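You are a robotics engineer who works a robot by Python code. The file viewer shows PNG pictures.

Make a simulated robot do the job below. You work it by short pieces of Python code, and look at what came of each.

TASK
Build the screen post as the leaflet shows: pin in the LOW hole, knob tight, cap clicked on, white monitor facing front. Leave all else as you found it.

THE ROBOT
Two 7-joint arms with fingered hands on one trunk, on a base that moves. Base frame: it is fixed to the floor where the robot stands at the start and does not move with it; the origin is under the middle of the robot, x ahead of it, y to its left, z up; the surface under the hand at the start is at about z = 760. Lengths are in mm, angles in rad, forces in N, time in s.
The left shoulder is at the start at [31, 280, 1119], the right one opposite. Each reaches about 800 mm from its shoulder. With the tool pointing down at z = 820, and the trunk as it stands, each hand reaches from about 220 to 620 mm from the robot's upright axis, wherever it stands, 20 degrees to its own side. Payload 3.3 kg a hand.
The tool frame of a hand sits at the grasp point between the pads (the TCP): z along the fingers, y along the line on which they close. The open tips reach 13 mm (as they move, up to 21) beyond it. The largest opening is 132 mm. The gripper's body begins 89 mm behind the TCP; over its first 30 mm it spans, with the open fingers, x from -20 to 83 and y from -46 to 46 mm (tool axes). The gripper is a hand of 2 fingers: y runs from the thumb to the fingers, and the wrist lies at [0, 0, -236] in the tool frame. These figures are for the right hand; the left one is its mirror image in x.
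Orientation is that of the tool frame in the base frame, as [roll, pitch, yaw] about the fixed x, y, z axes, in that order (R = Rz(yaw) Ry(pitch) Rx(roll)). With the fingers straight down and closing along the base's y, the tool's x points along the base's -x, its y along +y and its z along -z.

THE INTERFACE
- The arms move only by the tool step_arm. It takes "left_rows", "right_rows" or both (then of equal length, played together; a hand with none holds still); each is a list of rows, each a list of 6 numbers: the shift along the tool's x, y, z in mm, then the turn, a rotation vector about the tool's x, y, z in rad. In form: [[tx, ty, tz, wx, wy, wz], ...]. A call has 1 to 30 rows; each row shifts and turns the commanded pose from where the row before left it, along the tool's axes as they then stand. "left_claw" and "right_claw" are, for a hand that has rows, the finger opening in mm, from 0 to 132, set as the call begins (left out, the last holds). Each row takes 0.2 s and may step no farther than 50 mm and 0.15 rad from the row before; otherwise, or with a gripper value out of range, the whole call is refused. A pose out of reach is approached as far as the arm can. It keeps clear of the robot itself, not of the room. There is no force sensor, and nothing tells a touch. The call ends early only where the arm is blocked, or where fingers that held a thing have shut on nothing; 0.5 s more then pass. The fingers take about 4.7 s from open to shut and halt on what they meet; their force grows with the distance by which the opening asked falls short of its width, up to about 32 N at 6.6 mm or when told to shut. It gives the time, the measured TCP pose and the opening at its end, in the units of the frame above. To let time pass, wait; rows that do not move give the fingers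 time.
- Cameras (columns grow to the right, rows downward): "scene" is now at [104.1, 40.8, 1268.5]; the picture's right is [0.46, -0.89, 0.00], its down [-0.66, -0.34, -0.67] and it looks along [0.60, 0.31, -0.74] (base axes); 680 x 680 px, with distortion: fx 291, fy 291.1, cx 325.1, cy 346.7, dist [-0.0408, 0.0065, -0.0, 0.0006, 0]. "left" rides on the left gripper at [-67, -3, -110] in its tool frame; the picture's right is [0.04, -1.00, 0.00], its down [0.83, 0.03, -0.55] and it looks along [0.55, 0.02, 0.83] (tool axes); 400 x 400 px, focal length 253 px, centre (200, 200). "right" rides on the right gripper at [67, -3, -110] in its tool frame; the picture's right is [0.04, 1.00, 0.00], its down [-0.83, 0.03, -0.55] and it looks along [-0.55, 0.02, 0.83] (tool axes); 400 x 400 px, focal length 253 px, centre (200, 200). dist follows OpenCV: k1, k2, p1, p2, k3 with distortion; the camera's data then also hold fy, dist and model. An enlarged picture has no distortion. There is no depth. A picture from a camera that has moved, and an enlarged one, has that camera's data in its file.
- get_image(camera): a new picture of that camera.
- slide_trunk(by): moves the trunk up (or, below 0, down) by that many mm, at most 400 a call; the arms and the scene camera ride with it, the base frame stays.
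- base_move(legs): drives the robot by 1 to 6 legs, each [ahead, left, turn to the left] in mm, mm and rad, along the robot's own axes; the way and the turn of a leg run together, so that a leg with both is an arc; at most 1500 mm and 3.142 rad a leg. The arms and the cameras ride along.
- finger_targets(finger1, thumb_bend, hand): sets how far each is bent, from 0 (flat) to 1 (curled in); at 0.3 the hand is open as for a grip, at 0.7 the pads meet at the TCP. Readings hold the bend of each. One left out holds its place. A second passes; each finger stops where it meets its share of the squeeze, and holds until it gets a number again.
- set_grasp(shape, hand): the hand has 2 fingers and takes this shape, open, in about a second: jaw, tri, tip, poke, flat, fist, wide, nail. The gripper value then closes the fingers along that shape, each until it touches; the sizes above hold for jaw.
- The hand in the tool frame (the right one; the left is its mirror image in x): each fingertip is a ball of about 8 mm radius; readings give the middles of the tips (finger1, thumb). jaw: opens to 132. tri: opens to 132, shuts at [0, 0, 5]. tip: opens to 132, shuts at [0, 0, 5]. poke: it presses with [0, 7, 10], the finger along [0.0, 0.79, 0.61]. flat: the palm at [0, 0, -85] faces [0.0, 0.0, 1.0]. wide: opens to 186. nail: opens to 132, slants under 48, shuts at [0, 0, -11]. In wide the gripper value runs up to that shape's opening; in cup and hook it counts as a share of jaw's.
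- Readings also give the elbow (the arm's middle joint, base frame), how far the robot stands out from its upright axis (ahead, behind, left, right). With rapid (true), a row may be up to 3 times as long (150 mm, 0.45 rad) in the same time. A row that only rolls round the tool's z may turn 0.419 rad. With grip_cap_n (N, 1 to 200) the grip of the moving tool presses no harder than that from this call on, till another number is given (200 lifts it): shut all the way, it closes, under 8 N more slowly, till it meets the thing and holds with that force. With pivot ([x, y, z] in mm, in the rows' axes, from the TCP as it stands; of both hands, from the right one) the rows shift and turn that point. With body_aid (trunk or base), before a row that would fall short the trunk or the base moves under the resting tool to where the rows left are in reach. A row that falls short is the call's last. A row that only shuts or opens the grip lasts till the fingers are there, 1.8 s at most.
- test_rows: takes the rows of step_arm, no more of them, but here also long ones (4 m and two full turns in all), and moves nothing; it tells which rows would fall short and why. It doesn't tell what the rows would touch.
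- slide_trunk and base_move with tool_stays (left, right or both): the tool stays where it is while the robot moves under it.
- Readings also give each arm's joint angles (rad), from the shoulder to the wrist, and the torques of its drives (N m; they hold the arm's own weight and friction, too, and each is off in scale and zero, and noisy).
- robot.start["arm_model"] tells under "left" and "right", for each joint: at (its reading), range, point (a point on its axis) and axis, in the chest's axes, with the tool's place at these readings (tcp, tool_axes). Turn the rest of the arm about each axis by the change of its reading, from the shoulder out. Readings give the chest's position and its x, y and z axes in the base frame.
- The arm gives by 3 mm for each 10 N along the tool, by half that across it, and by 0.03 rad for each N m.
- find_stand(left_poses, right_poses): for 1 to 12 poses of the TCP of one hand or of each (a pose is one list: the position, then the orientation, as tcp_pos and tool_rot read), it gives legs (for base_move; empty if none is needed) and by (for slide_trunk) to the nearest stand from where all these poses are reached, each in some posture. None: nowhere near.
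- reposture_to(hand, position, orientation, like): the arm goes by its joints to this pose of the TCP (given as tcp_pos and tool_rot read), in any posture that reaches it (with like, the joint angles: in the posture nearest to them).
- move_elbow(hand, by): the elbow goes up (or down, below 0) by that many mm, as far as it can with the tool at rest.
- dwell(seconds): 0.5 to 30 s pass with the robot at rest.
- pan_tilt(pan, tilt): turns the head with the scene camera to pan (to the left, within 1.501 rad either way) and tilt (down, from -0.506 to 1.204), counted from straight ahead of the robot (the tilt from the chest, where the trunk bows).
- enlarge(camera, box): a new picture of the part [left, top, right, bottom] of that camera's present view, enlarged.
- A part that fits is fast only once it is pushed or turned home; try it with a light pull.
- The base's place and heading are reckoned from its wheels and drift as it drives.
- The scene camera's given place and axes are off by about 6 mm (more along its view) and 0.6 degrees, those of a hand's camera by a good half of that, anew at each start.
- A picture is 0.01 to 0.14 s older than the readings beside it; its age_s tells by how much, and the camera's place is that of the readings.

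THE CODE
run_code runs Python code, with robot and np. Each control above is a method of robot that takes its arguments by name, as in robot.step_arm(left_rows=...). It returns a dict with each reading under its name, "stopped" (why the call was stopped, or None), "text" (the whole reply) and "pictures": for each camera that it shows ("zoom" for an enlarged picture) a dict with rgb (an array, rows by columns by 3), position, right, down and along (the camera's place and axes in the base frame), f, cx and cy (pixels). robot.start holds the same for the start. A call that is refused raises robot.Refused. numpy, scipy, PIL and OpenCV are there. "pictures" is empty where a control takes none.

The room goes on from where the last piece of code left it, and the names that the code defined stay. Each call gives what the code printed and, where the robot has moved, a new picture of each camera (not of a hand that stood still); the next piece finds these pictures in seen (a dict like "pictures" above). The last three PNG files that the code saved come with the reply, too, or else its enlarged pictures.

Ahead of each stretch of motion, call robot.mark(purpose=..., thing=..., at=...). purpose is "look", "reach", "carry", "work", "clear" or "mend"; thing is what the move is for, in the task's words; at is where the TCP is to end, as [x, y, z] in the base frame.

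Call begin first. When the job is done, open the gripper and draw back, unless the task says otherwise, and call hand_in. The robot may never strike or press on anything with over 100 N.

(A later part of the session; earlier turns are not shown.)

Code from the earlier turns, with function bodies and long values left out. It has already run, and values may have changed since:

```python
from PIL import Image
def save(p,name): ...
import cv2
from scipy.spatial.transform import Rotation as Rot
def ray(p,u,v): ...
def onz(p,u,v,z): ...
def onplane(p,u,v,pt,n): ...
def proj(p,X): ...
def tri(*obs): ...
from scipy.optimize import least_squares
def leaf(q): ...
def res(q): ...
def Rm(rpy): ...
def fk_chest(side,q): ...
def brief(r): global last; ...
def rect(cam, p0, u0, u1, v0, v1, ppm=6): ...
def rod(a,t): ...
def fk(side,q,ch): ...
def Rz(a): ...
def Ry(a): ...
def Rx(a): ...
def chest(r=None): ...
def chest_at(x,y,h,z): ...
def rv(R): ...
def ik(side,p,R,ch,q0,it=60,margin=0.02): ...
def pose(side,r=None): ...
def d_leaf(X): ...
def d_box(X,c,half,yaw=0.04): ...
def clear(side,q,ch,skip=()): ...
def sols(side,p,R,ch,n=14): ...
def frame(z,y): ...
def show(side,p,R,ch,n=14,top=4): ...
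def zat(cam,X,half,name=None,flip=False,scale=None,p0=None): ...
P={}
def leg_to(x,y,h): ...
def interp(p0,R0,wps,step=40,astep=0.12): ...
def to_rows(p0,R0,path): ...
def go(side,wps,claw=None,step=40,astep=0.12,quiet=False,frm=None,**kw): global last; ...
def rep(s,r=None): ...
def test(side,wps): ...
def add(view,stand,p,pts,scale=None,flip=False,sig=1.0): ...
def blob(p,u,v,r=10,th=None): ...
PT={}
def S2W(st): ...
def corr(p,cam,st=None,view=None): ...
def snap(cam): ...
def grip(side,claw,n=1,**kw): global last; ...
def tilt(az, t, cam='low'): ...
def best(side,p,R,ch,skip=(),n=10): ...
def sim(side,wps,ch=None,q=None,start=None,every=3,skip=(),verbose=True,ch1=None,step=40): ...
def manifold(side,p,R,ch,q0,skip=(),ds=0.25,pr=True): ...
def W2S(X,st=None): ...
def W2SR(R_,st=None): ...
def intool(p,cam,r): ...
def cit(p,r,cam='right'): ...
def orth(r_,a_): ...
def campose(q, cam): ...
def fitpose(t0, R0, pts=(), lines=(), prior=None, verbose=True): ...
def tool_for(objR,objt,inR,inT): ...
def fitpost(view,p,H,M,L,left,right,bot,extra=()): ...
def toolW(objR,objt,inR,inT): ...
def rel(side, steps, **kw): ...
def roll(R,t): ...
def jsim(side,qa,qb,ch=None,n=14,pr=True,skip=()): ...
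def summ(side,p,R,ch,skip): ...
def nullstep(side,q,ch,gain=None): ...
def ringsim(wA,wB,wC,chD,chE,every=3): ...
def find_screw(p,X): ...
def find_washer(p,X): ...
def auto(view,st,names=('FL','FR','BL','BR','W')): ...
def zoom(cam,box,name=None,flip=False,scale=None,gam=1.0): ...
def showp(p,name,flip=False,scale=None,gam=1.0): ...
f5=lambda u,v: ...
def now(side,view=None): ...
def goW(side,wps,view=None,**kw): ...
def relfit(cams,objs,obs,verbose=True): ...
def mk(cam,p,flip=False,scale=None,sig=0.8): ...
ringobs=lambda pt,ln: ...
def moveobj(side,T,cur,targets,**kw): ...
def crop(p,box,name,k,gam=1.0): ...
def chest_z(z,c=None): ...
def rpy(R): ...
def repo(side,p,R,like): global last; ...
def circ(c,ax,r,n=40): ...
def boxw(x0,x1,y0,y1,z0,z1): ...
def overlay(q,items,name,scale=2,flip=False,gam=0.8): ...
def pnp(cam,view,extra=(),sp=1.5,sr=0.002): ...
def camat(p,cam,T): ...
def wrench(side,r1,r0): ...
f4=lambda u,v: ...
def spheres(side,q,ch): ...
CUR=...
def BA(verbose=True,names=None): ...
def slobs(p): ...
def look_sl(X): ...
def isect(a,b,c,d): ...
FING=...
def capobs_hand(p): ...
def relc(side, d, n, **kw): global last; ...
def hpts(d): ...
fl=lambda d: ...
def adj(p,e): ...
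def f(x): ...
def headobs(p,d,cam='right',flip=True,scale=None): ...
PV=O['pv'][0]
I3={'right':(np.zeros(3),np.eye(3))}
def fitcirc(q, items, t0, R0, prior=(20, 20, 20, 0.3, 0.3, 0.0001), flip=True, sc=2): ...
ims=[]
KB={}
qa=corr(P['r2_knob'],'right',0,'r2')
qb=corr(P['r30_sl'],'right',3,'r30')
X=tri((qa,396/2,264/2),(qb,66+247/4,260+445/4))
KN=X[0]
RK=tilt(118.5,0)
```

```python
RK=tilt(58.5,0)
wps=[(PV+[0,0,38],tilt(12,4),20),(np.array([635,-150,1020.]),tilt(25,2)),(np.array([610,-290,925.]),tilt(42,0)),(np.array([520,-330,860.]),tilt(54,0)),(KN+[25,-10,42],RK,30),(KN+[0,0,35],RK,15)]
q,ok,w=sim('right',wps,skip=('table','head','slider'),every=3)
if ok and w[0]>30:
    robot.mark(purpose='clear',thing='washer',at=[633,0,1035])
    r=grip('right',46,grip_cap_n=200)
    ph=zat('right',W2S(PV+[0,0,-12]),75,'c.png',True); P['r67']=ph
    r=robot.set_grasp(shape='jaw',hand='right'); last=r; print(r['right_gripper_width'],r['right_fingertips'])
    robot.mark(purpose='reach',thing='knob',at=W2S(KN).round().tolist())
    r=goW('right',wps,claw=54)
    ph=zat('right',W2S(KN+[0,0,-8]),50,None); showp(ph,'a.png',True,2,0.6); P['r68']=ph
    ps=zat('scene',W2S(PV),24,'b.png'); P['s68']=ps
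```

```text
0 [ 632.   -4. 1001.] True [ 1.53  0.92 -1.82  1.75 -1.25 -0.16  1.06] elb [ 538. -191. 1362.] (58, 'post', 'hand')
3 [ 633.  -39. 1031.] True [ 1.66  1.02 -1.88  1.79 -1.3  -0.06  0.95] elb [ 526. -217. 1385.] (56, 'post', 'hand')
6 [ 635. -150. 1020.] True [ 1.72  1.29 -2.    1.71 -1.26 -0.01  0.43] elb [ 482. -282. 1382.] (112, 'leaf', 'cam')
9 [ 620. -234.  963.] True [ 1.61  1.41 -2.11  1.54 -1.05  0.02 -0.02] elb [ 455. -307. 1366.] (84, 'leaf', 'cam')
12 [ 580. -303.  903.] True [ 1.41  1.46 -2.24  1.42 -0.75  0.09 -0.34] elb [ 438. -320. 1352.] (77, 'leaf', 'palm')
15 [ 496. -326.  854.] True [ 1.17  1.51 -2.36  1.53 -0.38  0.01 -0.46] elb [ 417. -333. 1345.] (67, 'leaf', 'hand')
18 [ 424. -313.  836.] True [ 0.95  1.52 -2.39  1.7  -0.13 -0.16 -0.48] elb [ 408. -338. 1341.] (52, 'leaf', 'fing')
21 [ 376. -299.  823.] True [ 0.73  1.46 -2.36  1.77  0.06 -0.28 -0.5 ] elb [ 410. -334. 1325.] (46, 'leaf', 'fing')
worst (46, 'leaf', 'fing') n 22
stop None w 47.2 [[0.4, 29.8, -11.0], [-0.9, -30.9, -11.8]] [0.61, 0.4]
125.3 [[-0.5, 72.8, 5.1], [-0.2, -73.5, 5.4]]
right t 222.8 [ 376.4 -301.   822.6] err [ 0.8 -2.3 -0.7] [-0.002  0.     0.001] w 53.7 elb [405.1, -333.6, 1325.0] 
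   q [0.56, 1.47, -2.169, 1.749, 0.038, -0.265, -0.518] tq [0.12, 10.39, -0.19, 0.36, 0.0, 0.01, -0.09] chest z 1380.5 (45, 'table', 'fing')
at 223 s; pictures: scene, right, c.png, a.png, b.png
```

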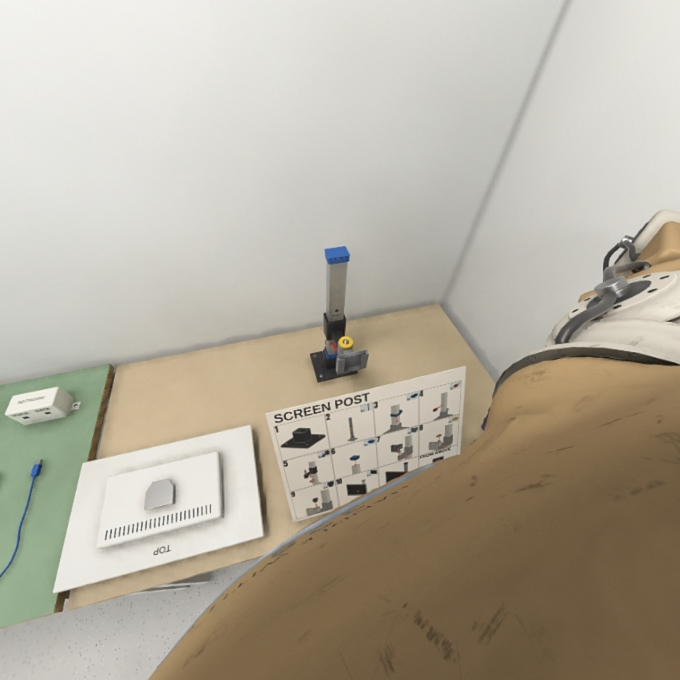

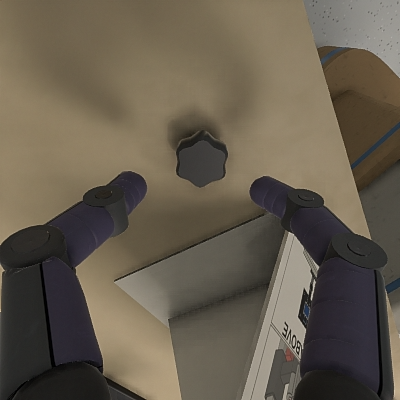

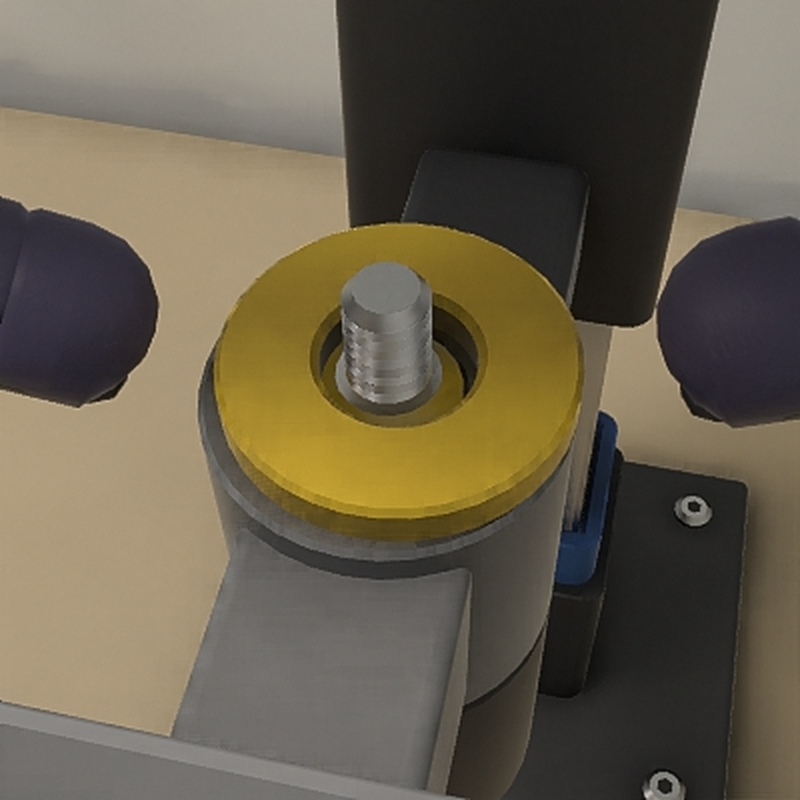

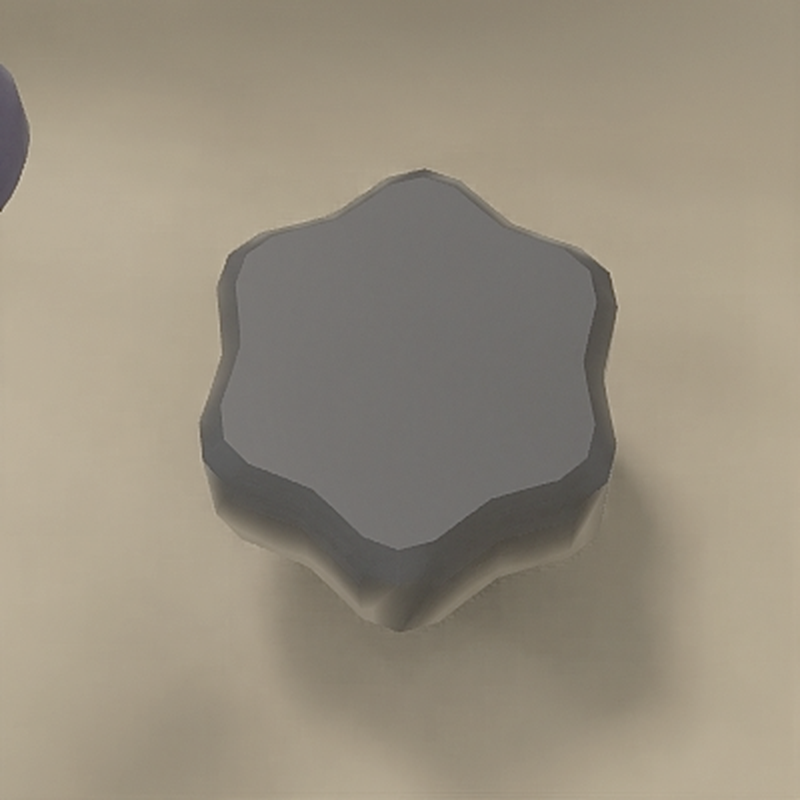

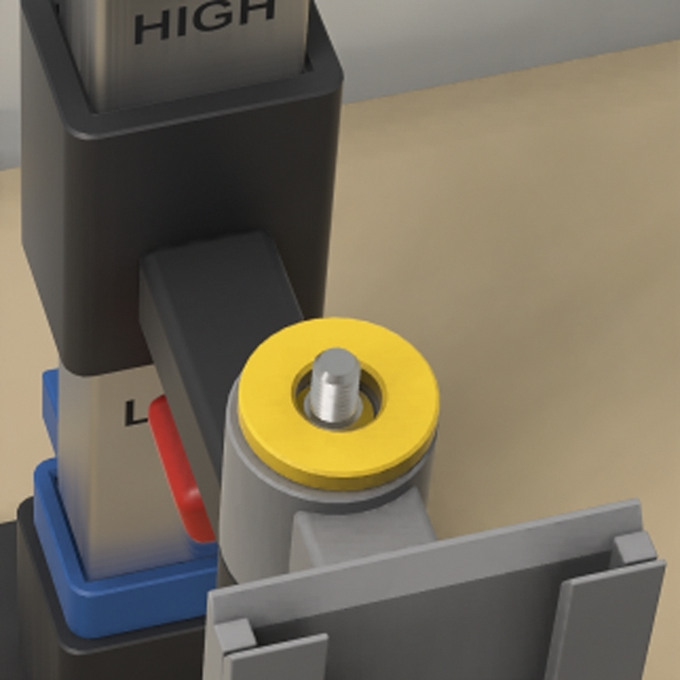

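```python
qh=corr(ph,'right',CUR); F2=lambda u,v:(400-u/2,400-v/2)
X=tri((qa,396/2,264/2),(qb,66+247/4,260+445/4),(qh,*F2(412.3,354.5))); print(X)
X2=tri((qa,396/2,264/2),(qh,*F2(412.3,354.5))); print(X2)
kz=X[0][2]
kp=np.array([onz(qh,*F2(u,v),kz) for u,v in [(424,177),(399,550),(240,346),(585,363),(331,220),(510,230),(315,489),(494,498)]]); KC=kp.mean(0); print(KC)
for d in kp-KC: print(np.hypot(*d[:2]).round(1),(np.degrees(np.arctan2(d[1],d[0]))%60).round(1))
# depth of the star: near lobe's lower tip
a=np.radians(58.5+180)
for rr in (18,18.5,19):
  for h in (10,12,14,16): print(rr,h,(400-proj(qh,KC+[rr*np.cos(a),rr*np.sin(a),-h]))*2)
for uv in [(222,360),(604,378)]: d=onz(qh,*F2(*uv),kz-2.5)-KC; print(d,np.hypot(*d[:2]))
print(now('right')[0])
```

```text
(array([ 375.518, -299.398,  787.474]), [0.2, 1.3, 1.2])
(array([ 375.903, -300.155,  786.251]), [0.1, 0.1])
[ 375.563 -300.639  787.474]
16.1 57.4
16.0 57.3
13.6 27.7
13.6 27.2
13.8 29.8
13.6 25.0
13.4 27.4
13.4 28.1
18 10 [404.344 620.195]
18 12 [404.708 628.391]
18 14 [405.065 636.417]
18 16 [405.414 644.277]
18.5 10 [404.065 626.522]
18.5 12 [404.433 634.666]
18.5 14 [404.793 642.639]
18.5 16 [405.145 650.449]
19 10 [403.785 632.871]
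19 12 [404.156 640.962]
19 14 [404.52  648.884]
19 16 [404.876 656.642]
[-12.952   8.068  -2.5  ] 15.259356402604286
[12.773 -8.275 -2.5  ] 15.219442068195416
[ 376.353 -300.973  822.649]
at 223 s; pictures: none, as the robot has not moved
```

```python
KC=np.array([375.8,-300.3,786.5]); RK=tilt(57.4,0)
r=goW('right',[(KC+[0,0,10],RK,14),(KC+[0,0,-1.5],RK,6)],claw=46)
ph0=zat('right',W2S(KC+[0,0,-5]),60,None); P['r69']=ph0; t,R=now('right'); T69=(t,R)
r=grip('right',0,grip_cap_n=200)
robot.mark(purpose='carry',thing='knob',at=W2S(PV+[0,0,20]).round().tolist())
r=relc('right',[3,-1,36],3)
t,R=now('right')
ph=zoom('right',[140,140,260,260]); showp(ph,'a.png',True,2,0.6); P['r70']=ph; showp(ph0,'b.png',True,2,0.6)
```

```text
right t 224.1 [ 376.4 -298.7  785.5] err [0.6 1.6 0.5] [-0.002  0.003  0.006] w 46.5 elb [412.5, -319.5, 1291.6] 
   q [0.489, 1.325, -2.173, 1.588, 0.101, -0.234, -0.436] tq [-0.02, 9.99, -0.3, 0.08, 0.04, -0.07, -0.07] chest z 1380.5 (7, 'table', 'fing')
stop None w 25.0 [[0.0, 17.7, 2.1], [-0.2, -13.4, 1.4]] [0.65, 0.64]
stop None [381.4, -300.1, 822.2] w 21.8 [[0.3, 16.1, 3.1], [0.2, -14.7, 1.8]]
at 227 s; pictures: scene, right, a.png, b.png
```

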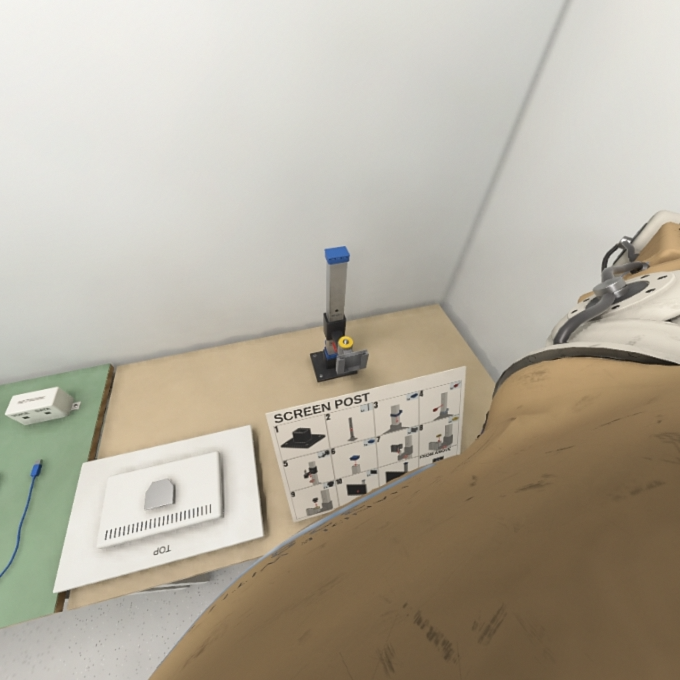

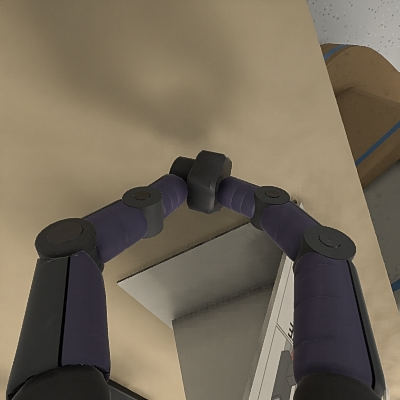

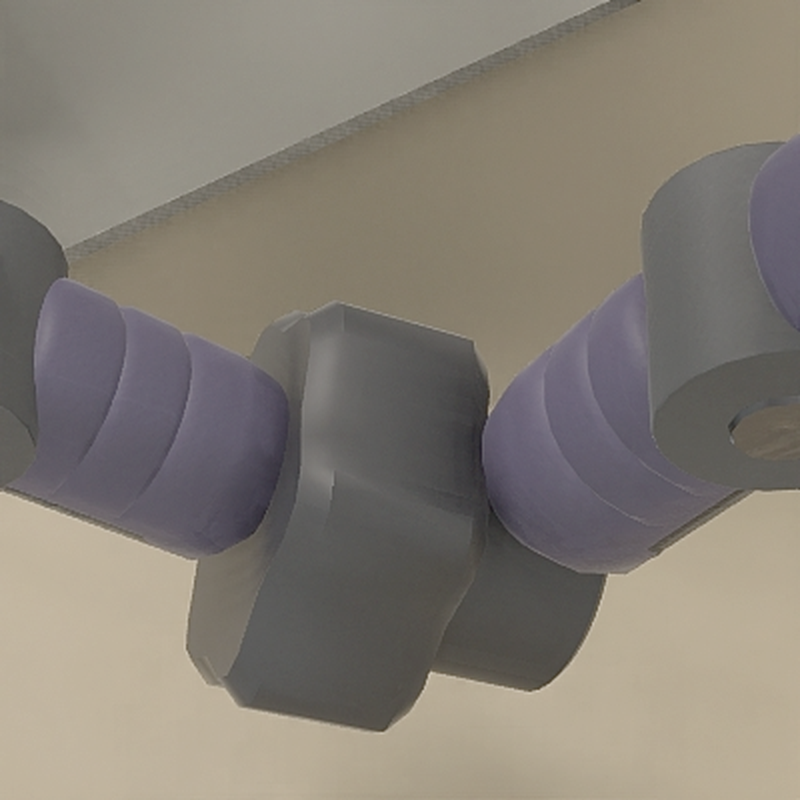

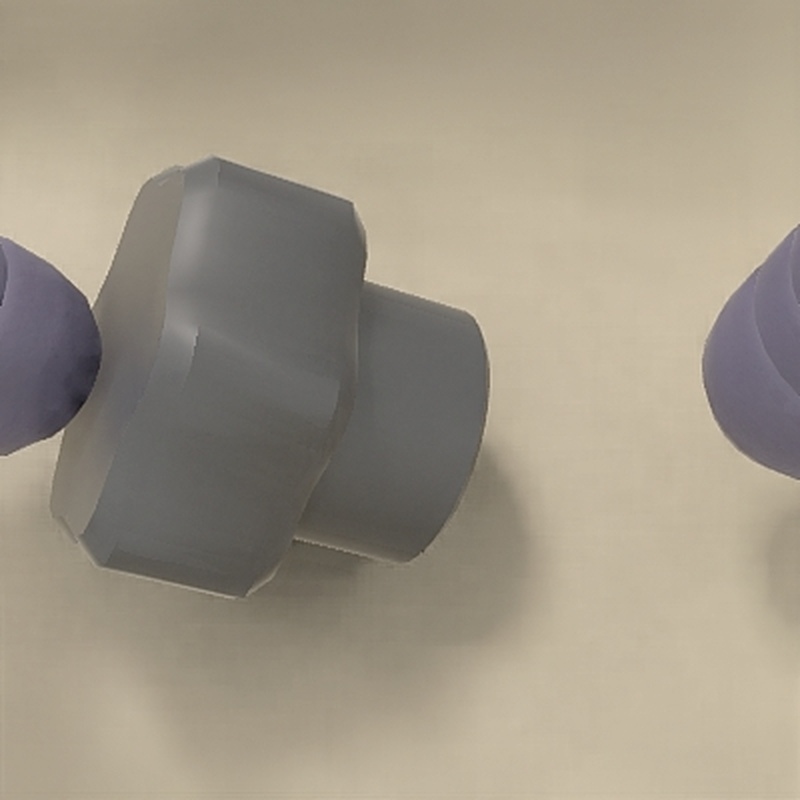

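```python
def kpts(d):
    o={}
    for i,n in enumerate('nmf'):
        a=np.radians(60*i)*d['sg']; e=np.array([np.cos(a),np.sin(a),0])
        o[n+'0']=16.15*e; o[n+'1']=d['r']*e+[0,0,-d['z1']]; o[n+'2']=d['r']*e+[0,0,-d['z2']]
    return o
A={'n1':(241,707),'m1':(336,472),'f1':(345,305),'n2':(385,731),'m2':(472,517),'f2':(472,341),'n0':(222,686),'m0':(301,470),'f0':(310,317)}
B={'n1':(106,567),'m1':(200,328),'f1':(218,157),'n2':(245,597),'m2':(338,375),'f2':(354,203),'n0':(78,540),'m0':(166,322),'f0':(184,168)}
SA=[(606,577),(582,645),(532,691)]; SB=[(470,312),(490,390),(465,495),(412,562)]
QS=[camat(P['r70'],'right',I3),camat(P['r69'],'right',I3)]
R00=np.column_stack([[1,0,0],[0,0,-1],[0,1,0]]).astype(float); th=np.linspace(0,2*np.pi,721)
def ff(x):
    d=dict(sg=1,r=x[12],z1=x[13],z2=x[14]); pp=kpts(d); r=[]
    for i,(ob,S) in enumerate(((A,SA),(B,SB))):
        t=x[6*i:6*i+3]; R=Rot.from_rotvec(x[6*i+3:6*i+6]).as_matrix()@R00
        for k,uv in ob.items(): r+=list((proj(QS[i],t+R@pp[k])-F2(*uv))/1.5)
        c=proj(QS[i],t+np.column_stack([x[15]*np.cos(th),x[15]*np.sin(th),-x[16]+0*th])@R.T)
        for uv in S:
            p=np.array(F2(*uv)); j=np.linalg.norm(c[:-1]-p,axis=1).argmin(); dd=c[j+1]-c[j]; dd/=np.linalg.norm(dd); e=p-c[j]; r.append(dd[0]*e[1]-dd[1]*e[0])
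    return np.r_[r,(x[12:]-[18,2,13,11,26])/1.5]
s=least_squares(ff,[0,8,5,-.2,0,0,0,22,5,-.2,0,0,18,2,13,11,26],loss='soft_l1',x_scale='jac'); print(s.x.round(2),s.fun.round(1))
KIN=(s.x[:3],Rot.from_rotvec(s.x[3:6]).as_matrix()@R00); print('axis',KIN[1][:,2],'stem bottom',KIN[0]+KIN[1]@[0,0,-s.x[16]])
K69=(s.x[6:9],Rot.from_rotvec(s.x[9:12]).as_matrix()@R00); print('axis',K69[1][:,2],'stem bottom',K69[0]+K69[1]@[0,0,-s.x[16]])
KP=s.x[12:]
def star(z,r1,r0):
    a=np.linspace(0,2*np.pi,37); rr=(r1+r0)/2+(r1-r0)/2*np.cos(6*a); return np.column_stack([rr*np.cos(a),rr*np.sin(a),z+0*a])
KM=[star(0,16.15,13.6),star(-KP[1],KP[0],KP[0]-2.7),star(-KP[2],KP[0],KP[0]-2.7),circ([0,0,-KP[4]],[0,0,1],KP[3])]
overlay(QS[0],[(KIN,KM)],'a.png',flip=True,gam=0.6); overlay(QS[1],[(K69,KM)],'b.png',flip=True,gam=0.6)
for Kx in (KIN,K69): print([ (Kx[0]+m@Kx[1].T)[:,2].max().round(1) for m in KM])
print(last['right_bend'],last['right_fingertips'])
```

```text
[ 4.68 11.94  3.21 -0.42  0.2   0.01  4.85 21.24 -1.76 -0.45  0.21  0.02
 17.64  2.09 12.39 12.46 25.35] [ -2.6   1.5   0.2  -1.3   0.4   0.9   0.5  -2.   -0.1   0.1   1.5  -0.8
  -0.1   2.7   0.2  -0.3  -0.4   1.6   1.9  -0.3 -12.1  -0.    1.1   0.7
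  -0.3  -0.7   0.3  -0.8  -1.9  -1.   -0.1   1.9   0.3  -0.5   0.8   1.2
  -0.5  -0.7   0.9   0.3   1.4   0.4  -9.2  -0.2   0.1  -0.4   1.   -0.4]
axis [-0.054  0.915 -0.399] stem bottom [  6.053 -11.259  13.328]
axis [-0.061  0.902 -0.427] stem bottom [ 6.413 -1.626  9.078]
[np.float64(17.3), np.float64(19.5), np.float64(23.6), np.float64(24.8)]
[np.float64(12.2), np.float64(14.4), np.float64(18.8), np.float64(20.3)]
[0.66, 0.65] [[0.3, 16.1, 3.1], [0.2, -14.7, 1.8]]
at 227 s; pictures: a.png, b.png
```

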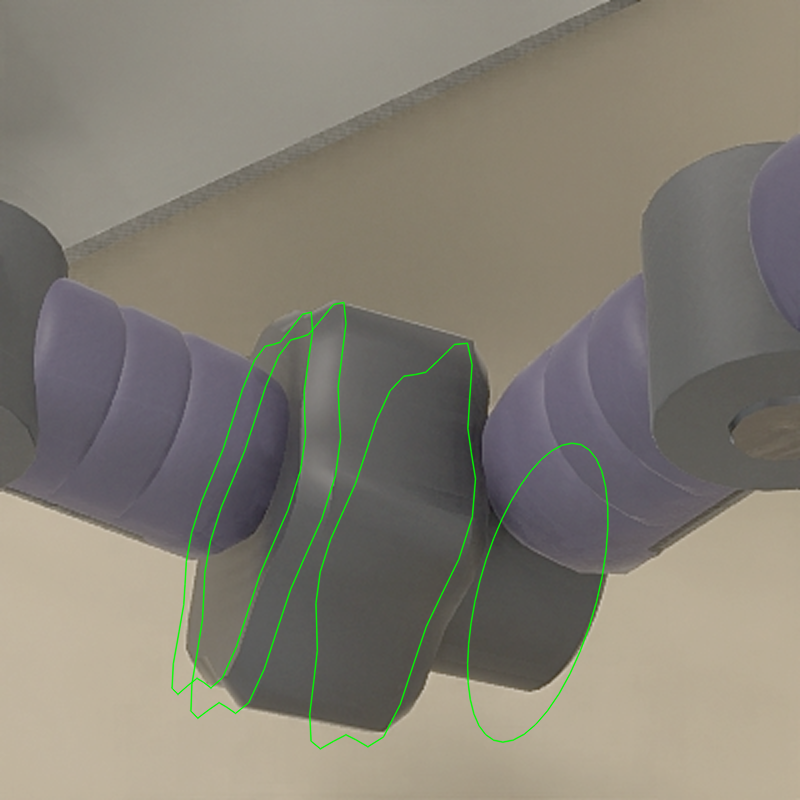

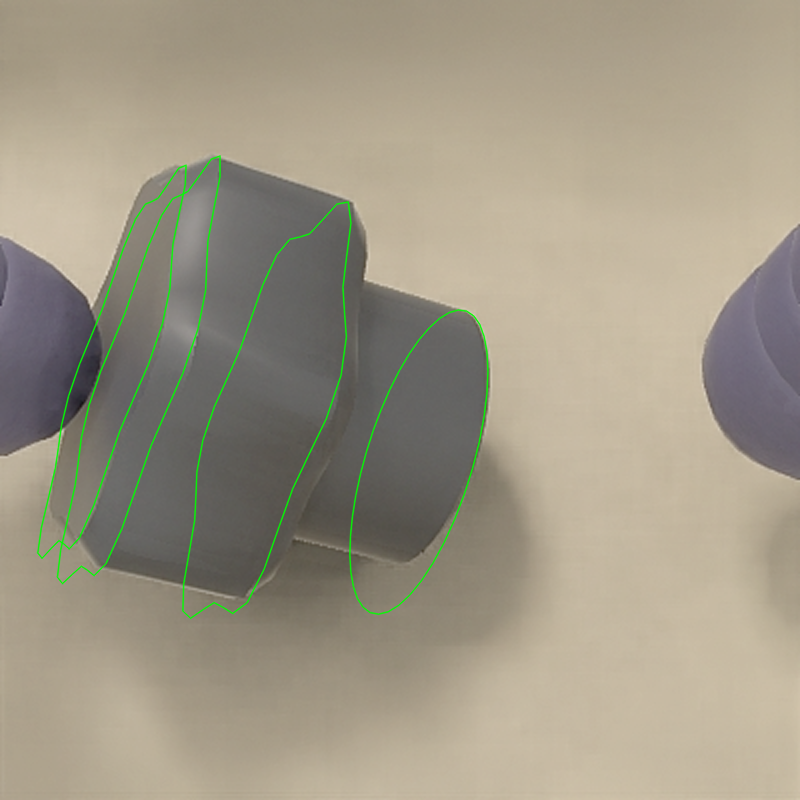

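```python
def kpts(d):
    o={}
    for i,n in zip((0,1,2,3,-1),'nmfgh'):
        a=np.radians(60*i); e=np.array([np.cos(a),np.sin(a),0])
        o[n+'0']=16.15*e; o[n+'1']=d['r']*e+[0,0,-d['z1']]; o[n+'2']=d['r']*e+[0,0,-d['z2']]
    return o
A={'n1':(241,707),'f1':(345,305),'n2':(385,731),'f2':(472,341),'n0':(224,684),'f0':(310,319),'h0':(189,652),'g0':(268,328)}
B={'n1':(106,567),'f1':(218,157),'n2':(245,597),'f2':(354,203),'n0':(80,538),'f0':(184,170),'h0':(52,508),'g0':(146,180)}
def ff(x):
    d=dict(sg=1,r=x[12],z1=x[13],z2=x[14]); pp=kpts(d); r=[]
    for i,(ob,S) in enumerate(((A,SA),(B,SB))):
        t=x[6*i:6*i+3]; R=Rot.from_rotvec(x[6*i+3:6*i+6]).as_matrix()@R00
        for k,uv in ob.items(): r+=list((proj(QS[i],t+R@pp[k])-F2(*uv))/2.5)
        C=t+np.column_stack([x[15]*np.cos(th),x[15]*np.sin(th),-x[16]+0*th])@R.T; c=proj(QS[i],C)
        for uv in S:
            p=np.array(F2(*uv)); j=np.linalg.norm(c[:-1]-p,axis=1).argmin(); dd=c[j+1]-c[j]; dd/=np.linalg.norm(dd); e=p-c[j]; r.append(dd[0]*e[1]-dd[1]*e[0])
        if i==1: r.append((C[:,2].max()-25.5)/1.5)
    return np.r_[r,(x[12:]-[18,2,13,11,26])/1.5]
s=least_squares(ff,[0,8,5,-.3,0,0,0,22,5,-.3,0,0,18,2,13,11,26],x_scale='jac'); print(s.x.round(2),s.fun.round(1))
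KIN=(s.x[:3],Rot.from_rotvec(s.x[3:6]).as_matrix()@R00); print('axis',KIN[1][:,2],'stem bottom',KIN[0]+KIN[1]@[0,0,-s.x[16]])
K69=(s.x[6:9],Rot.from_rotvec(s.x[9:12]).as_matrix()@R00); print('axis',K69[1][:,2],'stem bottom',K69[0]+K69[1]@[0,0,-s.x[16]])
KP=s.x[12:]
KM=[star(0,16.15,13.6),star(-KP[1],KP[0],KP[0]-2.7),star(-KP[2],KP[0],KP[0]-2.7),circ([0,0,-KP[4]],[0,0,1],KP[3])]
overlay(QS[0],[(KIN,KM)],'a.png',flip=True,gam=0.6); overlay(QS[1],[(K69,KM)],'b.png',flip=True,gam=0.6)
for Kx in (KIN,K69): print([ (Kx[0]+m@Kx[1].T)[:,2].max().round(1) for m in KM])
for b in last['right_fingertips']: print(KIN[1].T@(np.array(b)-KIN[0]))
```

```text
[ 1.18 12.12  7.3  -0.38 -0.02  0.02  0.91 21.94  2.47 -0.44 -0.01  0.02
 17.92  1.94 12.92 10.78 27.42] [-0.9  0.1  0.8 -0.2  0.5 -0.5 -0.3 -0.1  0.1  0.9  0.1 -0.1  0.1  0.5
  0.4 -0.1 -0.1 -0.2 -0.1  0.5  0.2 -0.2 -0.4  0.  -0.3 -0.1  0.2 -0.4
  0.1 -0.4 -0.3 -0.1 -0.1  0.  -0.6 -0.1 -0.2  0.5  0.1 -1.1 -0.1 -0.
 -0.1 -0.1  0.9]
axis [-0.013  0.93  -0.367] stem bottom [  1.531 -13.39   17.367]
axis [-0.02   0.906 -0.423] stem bottom [ 1.455 -2.895 14.083]
[np.float64(20.9), np.float64(23.2), np.float64(27.2), np.float64(27.4)]
[np.float64(15.7), np.float64(18.0), np.float64(22.7), np.float64(23.8)]
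[-0.862  2.428  5.257]
[ -1.553  14.934 -22.911]
at 227 s; pictures: a.png, b.png
```

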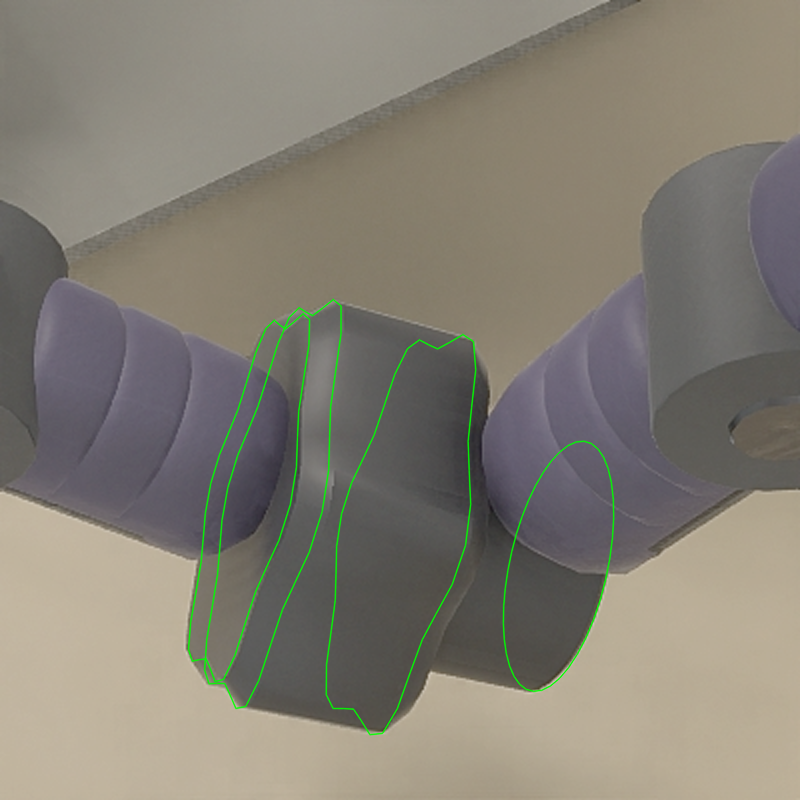

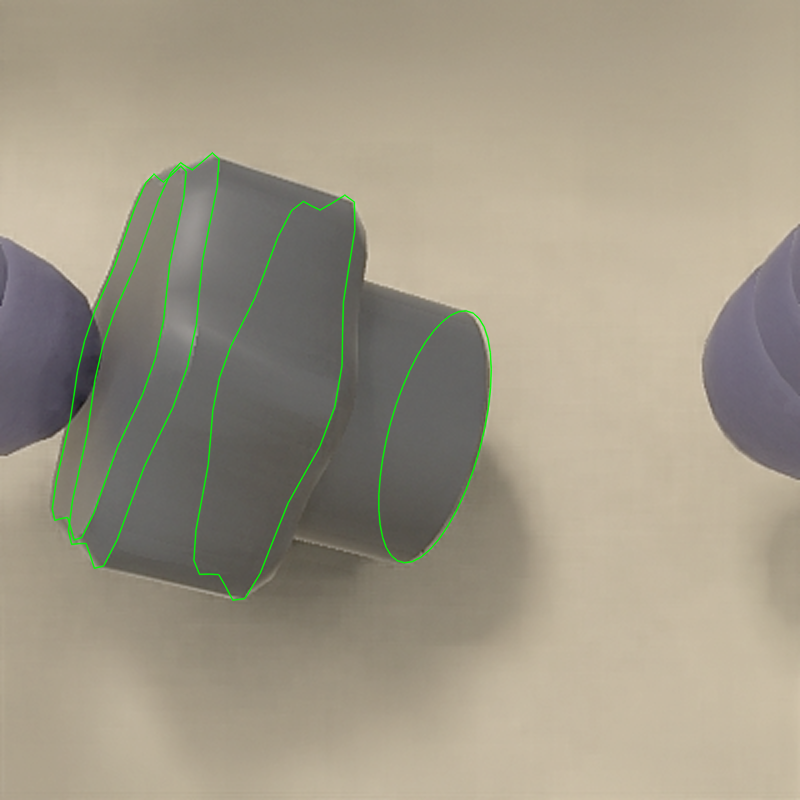

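```python
def Rroll(h,r):
    h=np.radians(h); r=np.radians(r); hv=np.array([np.cos(h),np.sin(h),0]); up=np.array([0,0,1.])
    return frame(np.sin(r)*hv-np.cos(r)*up,np.cos(r)*hv+np.sin(r)*up)
pr0=snap('right'); qt=camat(pr0,'right',I3)
for nm,uv,x in [('R dist',(139,197),9.5),('R mid',(65,237),12)]:
    o,d=qt['position'],ray(qt,*uv); d=d[1] if isinstance(d,tuple) else d; X=o+d*(x-o[0])/d[0]; print(nm,X.round(1),(Rroll(30,54)@X)[2]-9)
print([ (Rroll(30,54)@(KIN[0]+m@KIN[1].T).T)[2].min().round(1) for m in KM])
FING[0]=22; KD=np.array([650,-275,784.])
for h in (30,40):
    wps=[(np.array([520,-330,850.]),tilt(45,0),30),(np.array([630,-300,850.]),Rroll(h+35,22),30),(KD+[0,0,14],Rroll(h,54),20)]
    q,ok,w=sim('right',wps+[(KD,Rroll(h,54))],skip=('table',),every=3)
    q,ok,w=sim('right',[(KD+[-25,-14,0],Rroll(h,54)),(KD+[-15,-8,45],Rroll(h+20,30)),(KD+[0,0,40],Rroll(h+60,0)),(KD+[0,0,1],Rroll(h+60,0))],q=q,skip=('table',),every=3)
    test('right',wps+[(KD,Rroll(h,54))])
p=snap('scene'); print(proj(p,KD-[0,0,24]),proj(p,PT['TR']))
```

```text
R dist [  9.5 -26.9 -18.4] -19.980939905922714
R mid [ 12.  -45.1 -47.3] -17.696685332415633
[np.float64(1.8), np.float64(-0.5), np.float64(-11.1), np.float64(-23.7)]
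0 [ 407. -308.  828.] True [ 0.61  1.49 -2.1   1.7  -0.08 -0.2  -0.45] elb [ 406. -338. 1333.] (51, 'leaf', 'fing')
3 [ 492. -325.  845.] True [ 0.77  1.49 -1.98  1.5  -0.37  0.   -0.34] elb [ 416. -333. 1337.] (65, 'leaf', 'palm')
6 [ 540. -325.  850.] True [ 0.81  1.42 -1.91  1.28 -0.45  0.22 -0.12] elb [ 429. -321. 1325.] (88, 'leaf', 'palm')
9 [ 570. -316.  850.] True [ 0.76  1.35 -1.86  1.09 -0.4   0.43  0.18] elb [ 437. -312. 1310.] (97, 'strut', 'fing')
12 [ 600. -308.  850.] True [ 0.67  1.29 -1.76  0.91 -0.33  0.59  0.51] elb [ 441. -302. 1292.] (86, 'rwall', 'wrist')
15 [ 630. -300.  850.] True [ 0.56  1.22 -1.61  0.75 -0.27  0.7   0.82] elb [ 440. -293. 1272.] (78, 'rwall', 'wrist')
18 [ 639. -289.  828.] True [ 0.13  1.1  -1.21  0.65  0.13  0.7   1.11] elb [ 401. -295. 1228.] (70, 'rwall', 'wrist')
21 [ 647. -279.  805.] False [ 0.09  0.77 -0.69  0.2   0.    0.91  0.87] elb [ 385. -238. 1162.] (61, 'leaf', 'fore')
worst (51, 'leaf', 'fing') n 24
0 [ 625. -289.  784.] False [-0.14  0.76 -0.39  0.44  0.02  0.82  0.81] elb [ 345. -261. 1160.] (56, 'strut', 'cam')
worst (56, 'strut', 'cam') n 15
right hand would fall short: row 3, 4 (row 3: the arm is stretched; short by 9.0 mm and 0.122 rad; the last pose is in reach with the trunk moved by -100.0 mm; with body_aid the robot looks for a place from which the rows are in reach)
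right fingertips at the last pose, as now bent (base frame): [[660.0, -270.0, 796.0], [644.0, -279.0, 771.0]]
0 [ 407. -308.  828.] True [ 0.61  1.49 -2.1   1.7  -0.08 -0.2  -0.45] elb [ 406. -338. 1333.] (51, 'leaf', 'fing')
3 [ 492. -325.  845.] True [ 0.77  1.49 -1.98  1.5  -0.37  0.   -0.34] elb [ 416. -333. 1337.] (65, 'leaf', 'palm')
6 [ 542. -324.  850.] True [ 0.82  1.41 -1.91  1.26 -0.46  0.24 -0.14] elb [ 431. -320. 1324.] (90, 'leaf', 'palm')
9 [ 575. -315.  850.] True [ 0.77  1.32 -1.86  1.01 -0.44  0.49  0.13] elb [ 442. -306. 1304.] (97, 'rwall', 'wrist')
12 [ 608. -306.  850.] True [ 0.68  1.21 -1.76  0.74 -0.39  0.72  0.42] elb [ 449. -288. 1278.] (80, 'rwall', 'wrist')
15 [ 633. -296.  843.] True [ 0.49  1.08 -1.53  0.45 -0.27  0.91  0.68] elb [ 441. -270. 1238.] (64, 'rwall', 'wrist')
17 [ 639. -289.  828.] False [ 0.29  0.95 -1.3   0.27  0.    1.    0.9 ] elb [ 417. -258. 1200.] (57, 'rwall', 'wrist')
worst (51, 'leaf', 'fing') n 23
0 [ 634. -288.  819.] False [ 0.16  0.97 -1.08  0.38  0.01  0.94  0.87] elb [ 401. -270. 1200.] (59, 'rwall', 'wrist')
worst (59, 'rwall', 'wrist') n 18
right hand would fall short: row 3, 4 (row 3: the arm is stretched; short by 41.0 mm and 0.559 rad; the last pose is in reach with the trunk moved by -150.0 mm; with body_aid the robot looks for a place from which the rows are in reach)
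right fingertips at the last pose, as now bent (base frame): [[658.0, -269.0, 796.0], [644.0, -280.0, 771.0]]
[423.641 367.633] [466.097 365.917]
at 227 s; pictures: scene
```

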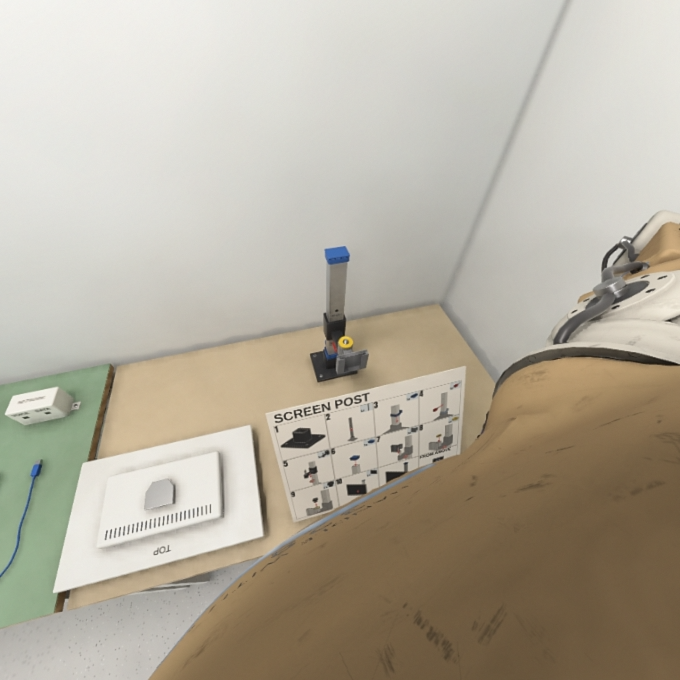

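```python
for KD,h in ((np.array([620,-300,784.]),10),(np.array([630,-285,784.]),15),(np.array([590,-305,784.]),15),(np.array([560,-305,784.]),20)):
    print(KD,h)
    wps=[(np.array([480,-325,845.]),tilt(45,0),30),(KD+[-15,-15,60],Rroll(h+40,22),30),(KD+[0,0,14],Rroll(h,54),20)]
    q,ok,w=sim('right',wps+[(KD,Rroll(h,54))],skip=('table',),every=6)
    q,ok,w=sim('right',[(KD+[-25,-6,0],Rroll(h,54)),(KD+[-15,-4,45],Rroll(h+20,30)),(KD+[0,0,40],Rroll(h+60,0)),(KD+[0,0,1],Rroll(h+60,0))],q=q,skip=('table',),every=30)
    print(proj(p,KD-[0,0,24]))
```

```text
[ 620. -300.  784.] 10
0 [ 404. -308.  828.] True [ 0.6   1.49 -2.11  1.71 -0.07 -0.2  -0.44] elb [ 405. -338. 1333.] (52, 'leaf', 'fing')
6 [ 509. -323.  845.] True [ 0.74  1.47 -1.96  1.39 -0.3   0.18  0.03] elb [ 417. -331. 1333.] (75, 'leaf', 'palm')
12 [ 567. -318.  844.] True [ 0.61  1.39 -1.87  1.12 -0.09  0.44  0.74] elb [ 423. -321. 1310.] (83, 'rwall', 'wrist')
18 [ 609. -311.  832.] True [ 0.24  1.28 -1.64  0.98  0.37  0.36  1.47] elb [ 406. -319. 1273.] (74, 'leaf', 'cam')
24 [ 620. -300.  798.] True [-0.1   0.81 -1.31  0.53  0.85  0.09  1.84] elb [ 335. -264. 1160.] (40, 'strut', 'cam')
25 [ 620. -300.  784.] True [-0.07  0.63 -1.01  0.24  0.74  0.4   1.7 ] elb [ 328. -223. 1130.] (40, 'strut', 'cam')
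worst (40, 'strut', 'cam') n 26
0 [ 595. -306.  784.] True [-0.14  0.64 -1.06  0.29  0.83  0.34  1.75] elb [ 313. -234. 1133.] (45, 'strut', 'cam')
14 [ 620. -300.  785.] True [ 0.79  0.91 -2.11  0.56 -0.38  0.5   0.96] elb [ 475. -222. 1231.] (76, 'strut', 'cam')
worst (45, 'strut', 'cam') n 15
[434.971 373.883]
[ 630. -285.  784.] 15
0 [ 404. -308.  828.] True [ 0.6   1.49 -2.11  1.71 -0.07 -0.2  -0.44] elb [ 405. -338. 1333.] (52, 'leaf', 'fing')
6 [ 514. -319.  845.] True [ 0.75  1.46 -1.95  1.37 -0.32  0.19  0.03] elb [ 419. -329. 1331.] (74, 'leaf', 'palm')
12 [ 581. -306.  844.] True [ 0.63  1.36 -1.83  1.07 -0.14  0.47  0.76] elb [ 429. -316. 1304.] (85, 'leaf', 'cam')
18 [ 621. -294.  827.] True [ 0.17  1.22 -1.53  0.92  0.41  0.37  1.45] elb [ 400. -313. 1256.] (72, 'strut', 'cam')
24 [ 630. -285.  784.] True [-0.04  0.63 -0.86  0.24  0.62  0.56  1.5 ] elb [ 338. -220. 1132.] (34, 'strut', 'cam')
worst (34, 'strut', 'cam') n 25
0 [ 605. -291.  784.] True [-0.12  0.64 -0.91  0.3   0.72  0.5   1.57] elb [ 321. -232. 1134.] (40, 'strut', 'cam')
14 [ 630. -285.  785.] True [ 0.8   0.87 -2.07  0.51 -0.44  0.51  0.84] elb [ 479. -209. 1226.] (71, 'strut', 'cam')
worst (40, 'strut', 'cam') n 15
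[429.221 372.171]
[ 590. -305.  784.] 15
0 [ 404. -308.  828.] True [ 0.6   1.49 -2.11  1.71 -0.07 -0.2  -0.44] elb [ 405. -338. 1333.] (52, 'leaf', 'fing')
6 [ 504. -324.  845.] True [ 0.73  1.48 -1.97  1.39 -0.28  0.18  0.03] elb [ 416. -332. 1333.] (75, 'leaf', 'palm')
12 [ 551. -321.  844.] True [ 0.57  1.4  -1.89  1.14 -0.    0.46  0.79] elb [ 418. -326. 1313.] (75, 'rwall', 'wrist')
18 [ 581. -314.  827.] True [ 0.09  1.24 -1.67  0.93  0.63  0.32  1.55] elb [ 389. -321. 1258.] (64, 'rwall', 'wrist')
24 [ 590. -305.  784.] True [-0.15  0.61 -0.77  0.24  0.68  0.62  1.49] elb [ 315. -229. 1131.] (53, 'strut', 'cam')
worst (51, 'leaf', 'cam') n 25
0 [ 565. -311.  784.] True [-0.22  0.61 -0.76  0.27  0.74  0.61  1.52] elb [ 299. -237. 1132.] (43, 'leaf', 'cam')
14 [ 590. -305.  785.] True [ 0.76  1.05 -1.97  0.81 -0.42  0.33  0.79] elb [ 466. -253. 1251.] (78, 'leaf', 'wrist')
worst (43, 'leaf', 'cam') n 15
[440.747 381.55 ]
[ 560. -305.  784.] 20
0 [ 404. -308.  828.] True [ 0.6   1.49 -2.11  1.71 -0.07 -0.2  -0.44] elb [ 405. -338. 1333.] (52, 'leaf', 'fing')
6 [ 496. -324.  845.] True [ 0.72  1.49 -1.98  1.41 -0.27  0.17  0.01] elb [ 414. -334. 1335.] (72, 'leaf', 'palm')
12 [ 529. -321.  844.] True [ 0.56  1.43 -1.94  1.2   0.04  0.44  0.74] elb [ 414. -330. 1319.] (74, 'rwall', 'wrist')
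18 [ 551. -314.  827.] True [ 0.05  1.23 -1.75  0.92  0.75  0.34  1.53] elb [ 382. -324. 1257.] (53, 'rwall', 'wrist')
24 [ 560. -305.  784.] True [-0.21  0.6  -0.64  0.25  0.63  0.78  1.35] elb [ 303. -236. 1132.] (41, 'leaf', 'cam')
worst (37, 'leaf', 'cam') n 25
0 [ 535. -311.  784.] True [-0.28  0.59 -0.59  0.27  0.66  0.8   1.34] elb [ 288. -241. 1133.] (36, 'leaf', 'cam')
14 [ 560. -305.  785.] True [ 0.7   1.14 -1.9   1.   -0.4   0.2   0.7 ] elb [ 454. -276. 1264.] (60, 'leaf', 'wrist')
worst (36, 'leaf', 'cam') n 15
[445.235 389.83 ]
at 227 s; pictures: none, as the robot has not moved
```

```python
KD=np.array([660,-280,784.]); h=15; RKR=Rroll(h,54)
wps=[(np.array([490,-325,848.]),tilt(45,0),25),(KD+[-25,-25,80],Rroll(h+40,22),25,0.1),(KD+[0,0,85],RKR,20,0.1)]
q,ok,w=sim('right',wps,skip=('table',),every=8)
q,ok2,w2=sim('right',[(KD,RKR),(KD+[-25,-6,0],RKR),(KD+[-15,-4,45],Rroll(h+20,30)),(KD+[0,0,40],Rroll(h+60,0)),(KD+[0,0,1],Rroll(h+60,0))],q=q,ch=chest_z(1320),skip=('table',),every=4)
if ok and ok2 and min(w[0],w2[0])>30:
    robot.mark(purpose='mend',thing='knob',at=W2S(KD).round().tolist())
    r=goW('right',wps)
    r=robot.slide_trunk(by=-60); last=r; print(r['stopped'],r['chest position'],r['right_gripper_width'],r['right_joint angles'],r['right_tcp_pos'],r['right_fingertips'])
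    ph=zoom('right',[140,140,260,260]); P['r71']=ph; overlay(camat(ph,'right',I3),[(KIN,KM)],'a.png',flip=True,gam=0.6)
    ps=zat('scene',W2S(KD+[0,0,15]),24,'b.png'); P['s71']=ps
```

```text
0 [ 401. -307.  828.] True [ 0.6   1.49 -2.11  1.71 -0.06 -0.21 -0.45] elb [ 405. -338. 1332.] (52, 'leaf', 'fing')
8 [ 529. -320.  852.] True [ 0.78  1.46 -1.92  1.34 -0.37  0.22  0.04] elb [ 421. -328. 1332.] (81, 'leaf', 'palm')
16 [ 606. -309.  861.] True [ 0.67  1.36 -1.78  1.02 -0.22  0.53  0.78] elb [ 433. -314. 1307.] (84, 'rwall', 'wrist')
24 [ 649. -291.  867.] True [ 0.15  1.32 -1.5   1.09  0.48  0.24  1.54] elb [ 401. -326. 1282.] (66, 'strut', 'cam')
28 [ 660. -280.  869.] True [-0.02  1.18 -1.41  1.09  0.8  -0.05  1.71] elb [ 380. -317. 1243.] (56, 'strut', 'cam')
worst (51, 'leaf', 'fing') n 29
0 [ 660. -280.  784.] True [-0.01  1.07 -1.4   0.92  0.79  0.01  1.74] elb [ 374. -302. 1155.] (36, 'strut', 'cam')
4 [ 641. -285.  811.] True [ 0.14  1.37 -1.49  1.23  0.48  0.12  1.6 ] elb [ 401. -331. 1235.] (51, 'strut', 'cam')
8 [ 649. -283.  828.] True [ 0.49  1.44 -1.43  1.22 -0.26  0.29  1.19] elb [ 422. -327. 1263.] (75, 'strut', 'cam')
12 [ 656. -281.  825.] True [ 0.83  1.26 -1.48  0.98 -0.82  0.23  0.68] elb [ 462. -288. 1243.] (93, 'strut', 'cam')
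15 [ 660. -280.  785.] True [ 0.9   0.97 -1.65  0.55 -0.89  0.31  0.44] elb [ 494. -222. 1200.] (91, 'strut', 'cam')
worst (36, 'strut', 'cam') n 16
right t 233.4 [ 660.9 -281.2  867.9] err [ 0.9 -1.2 -1.1] [ 0.003 -0.    -0.004] w 21.8 elb [377.9, -313.5, 1245.5] 
   q [-0.051, 1.173, -1.351, 1.075, 0.787, -0.024, 1.703] tq [1.79, 13.07, 2.41, -1.3, 1.04, -0.11, -0.13] chest z 1382.0 (58, 'strut', 'cam')
None [124.2, 159.8, 1320.1] 21.8 [-0.431, 1.08, -0.6, 1.159, 0.49, 0.131, 1.389] [663.3, -280.7, 810.4] [[0.3, 16.1, 3.1], [0.2, -14.7, 1.8]]
at 235 s; pictures: scene, right, left, a.png, b.png
```

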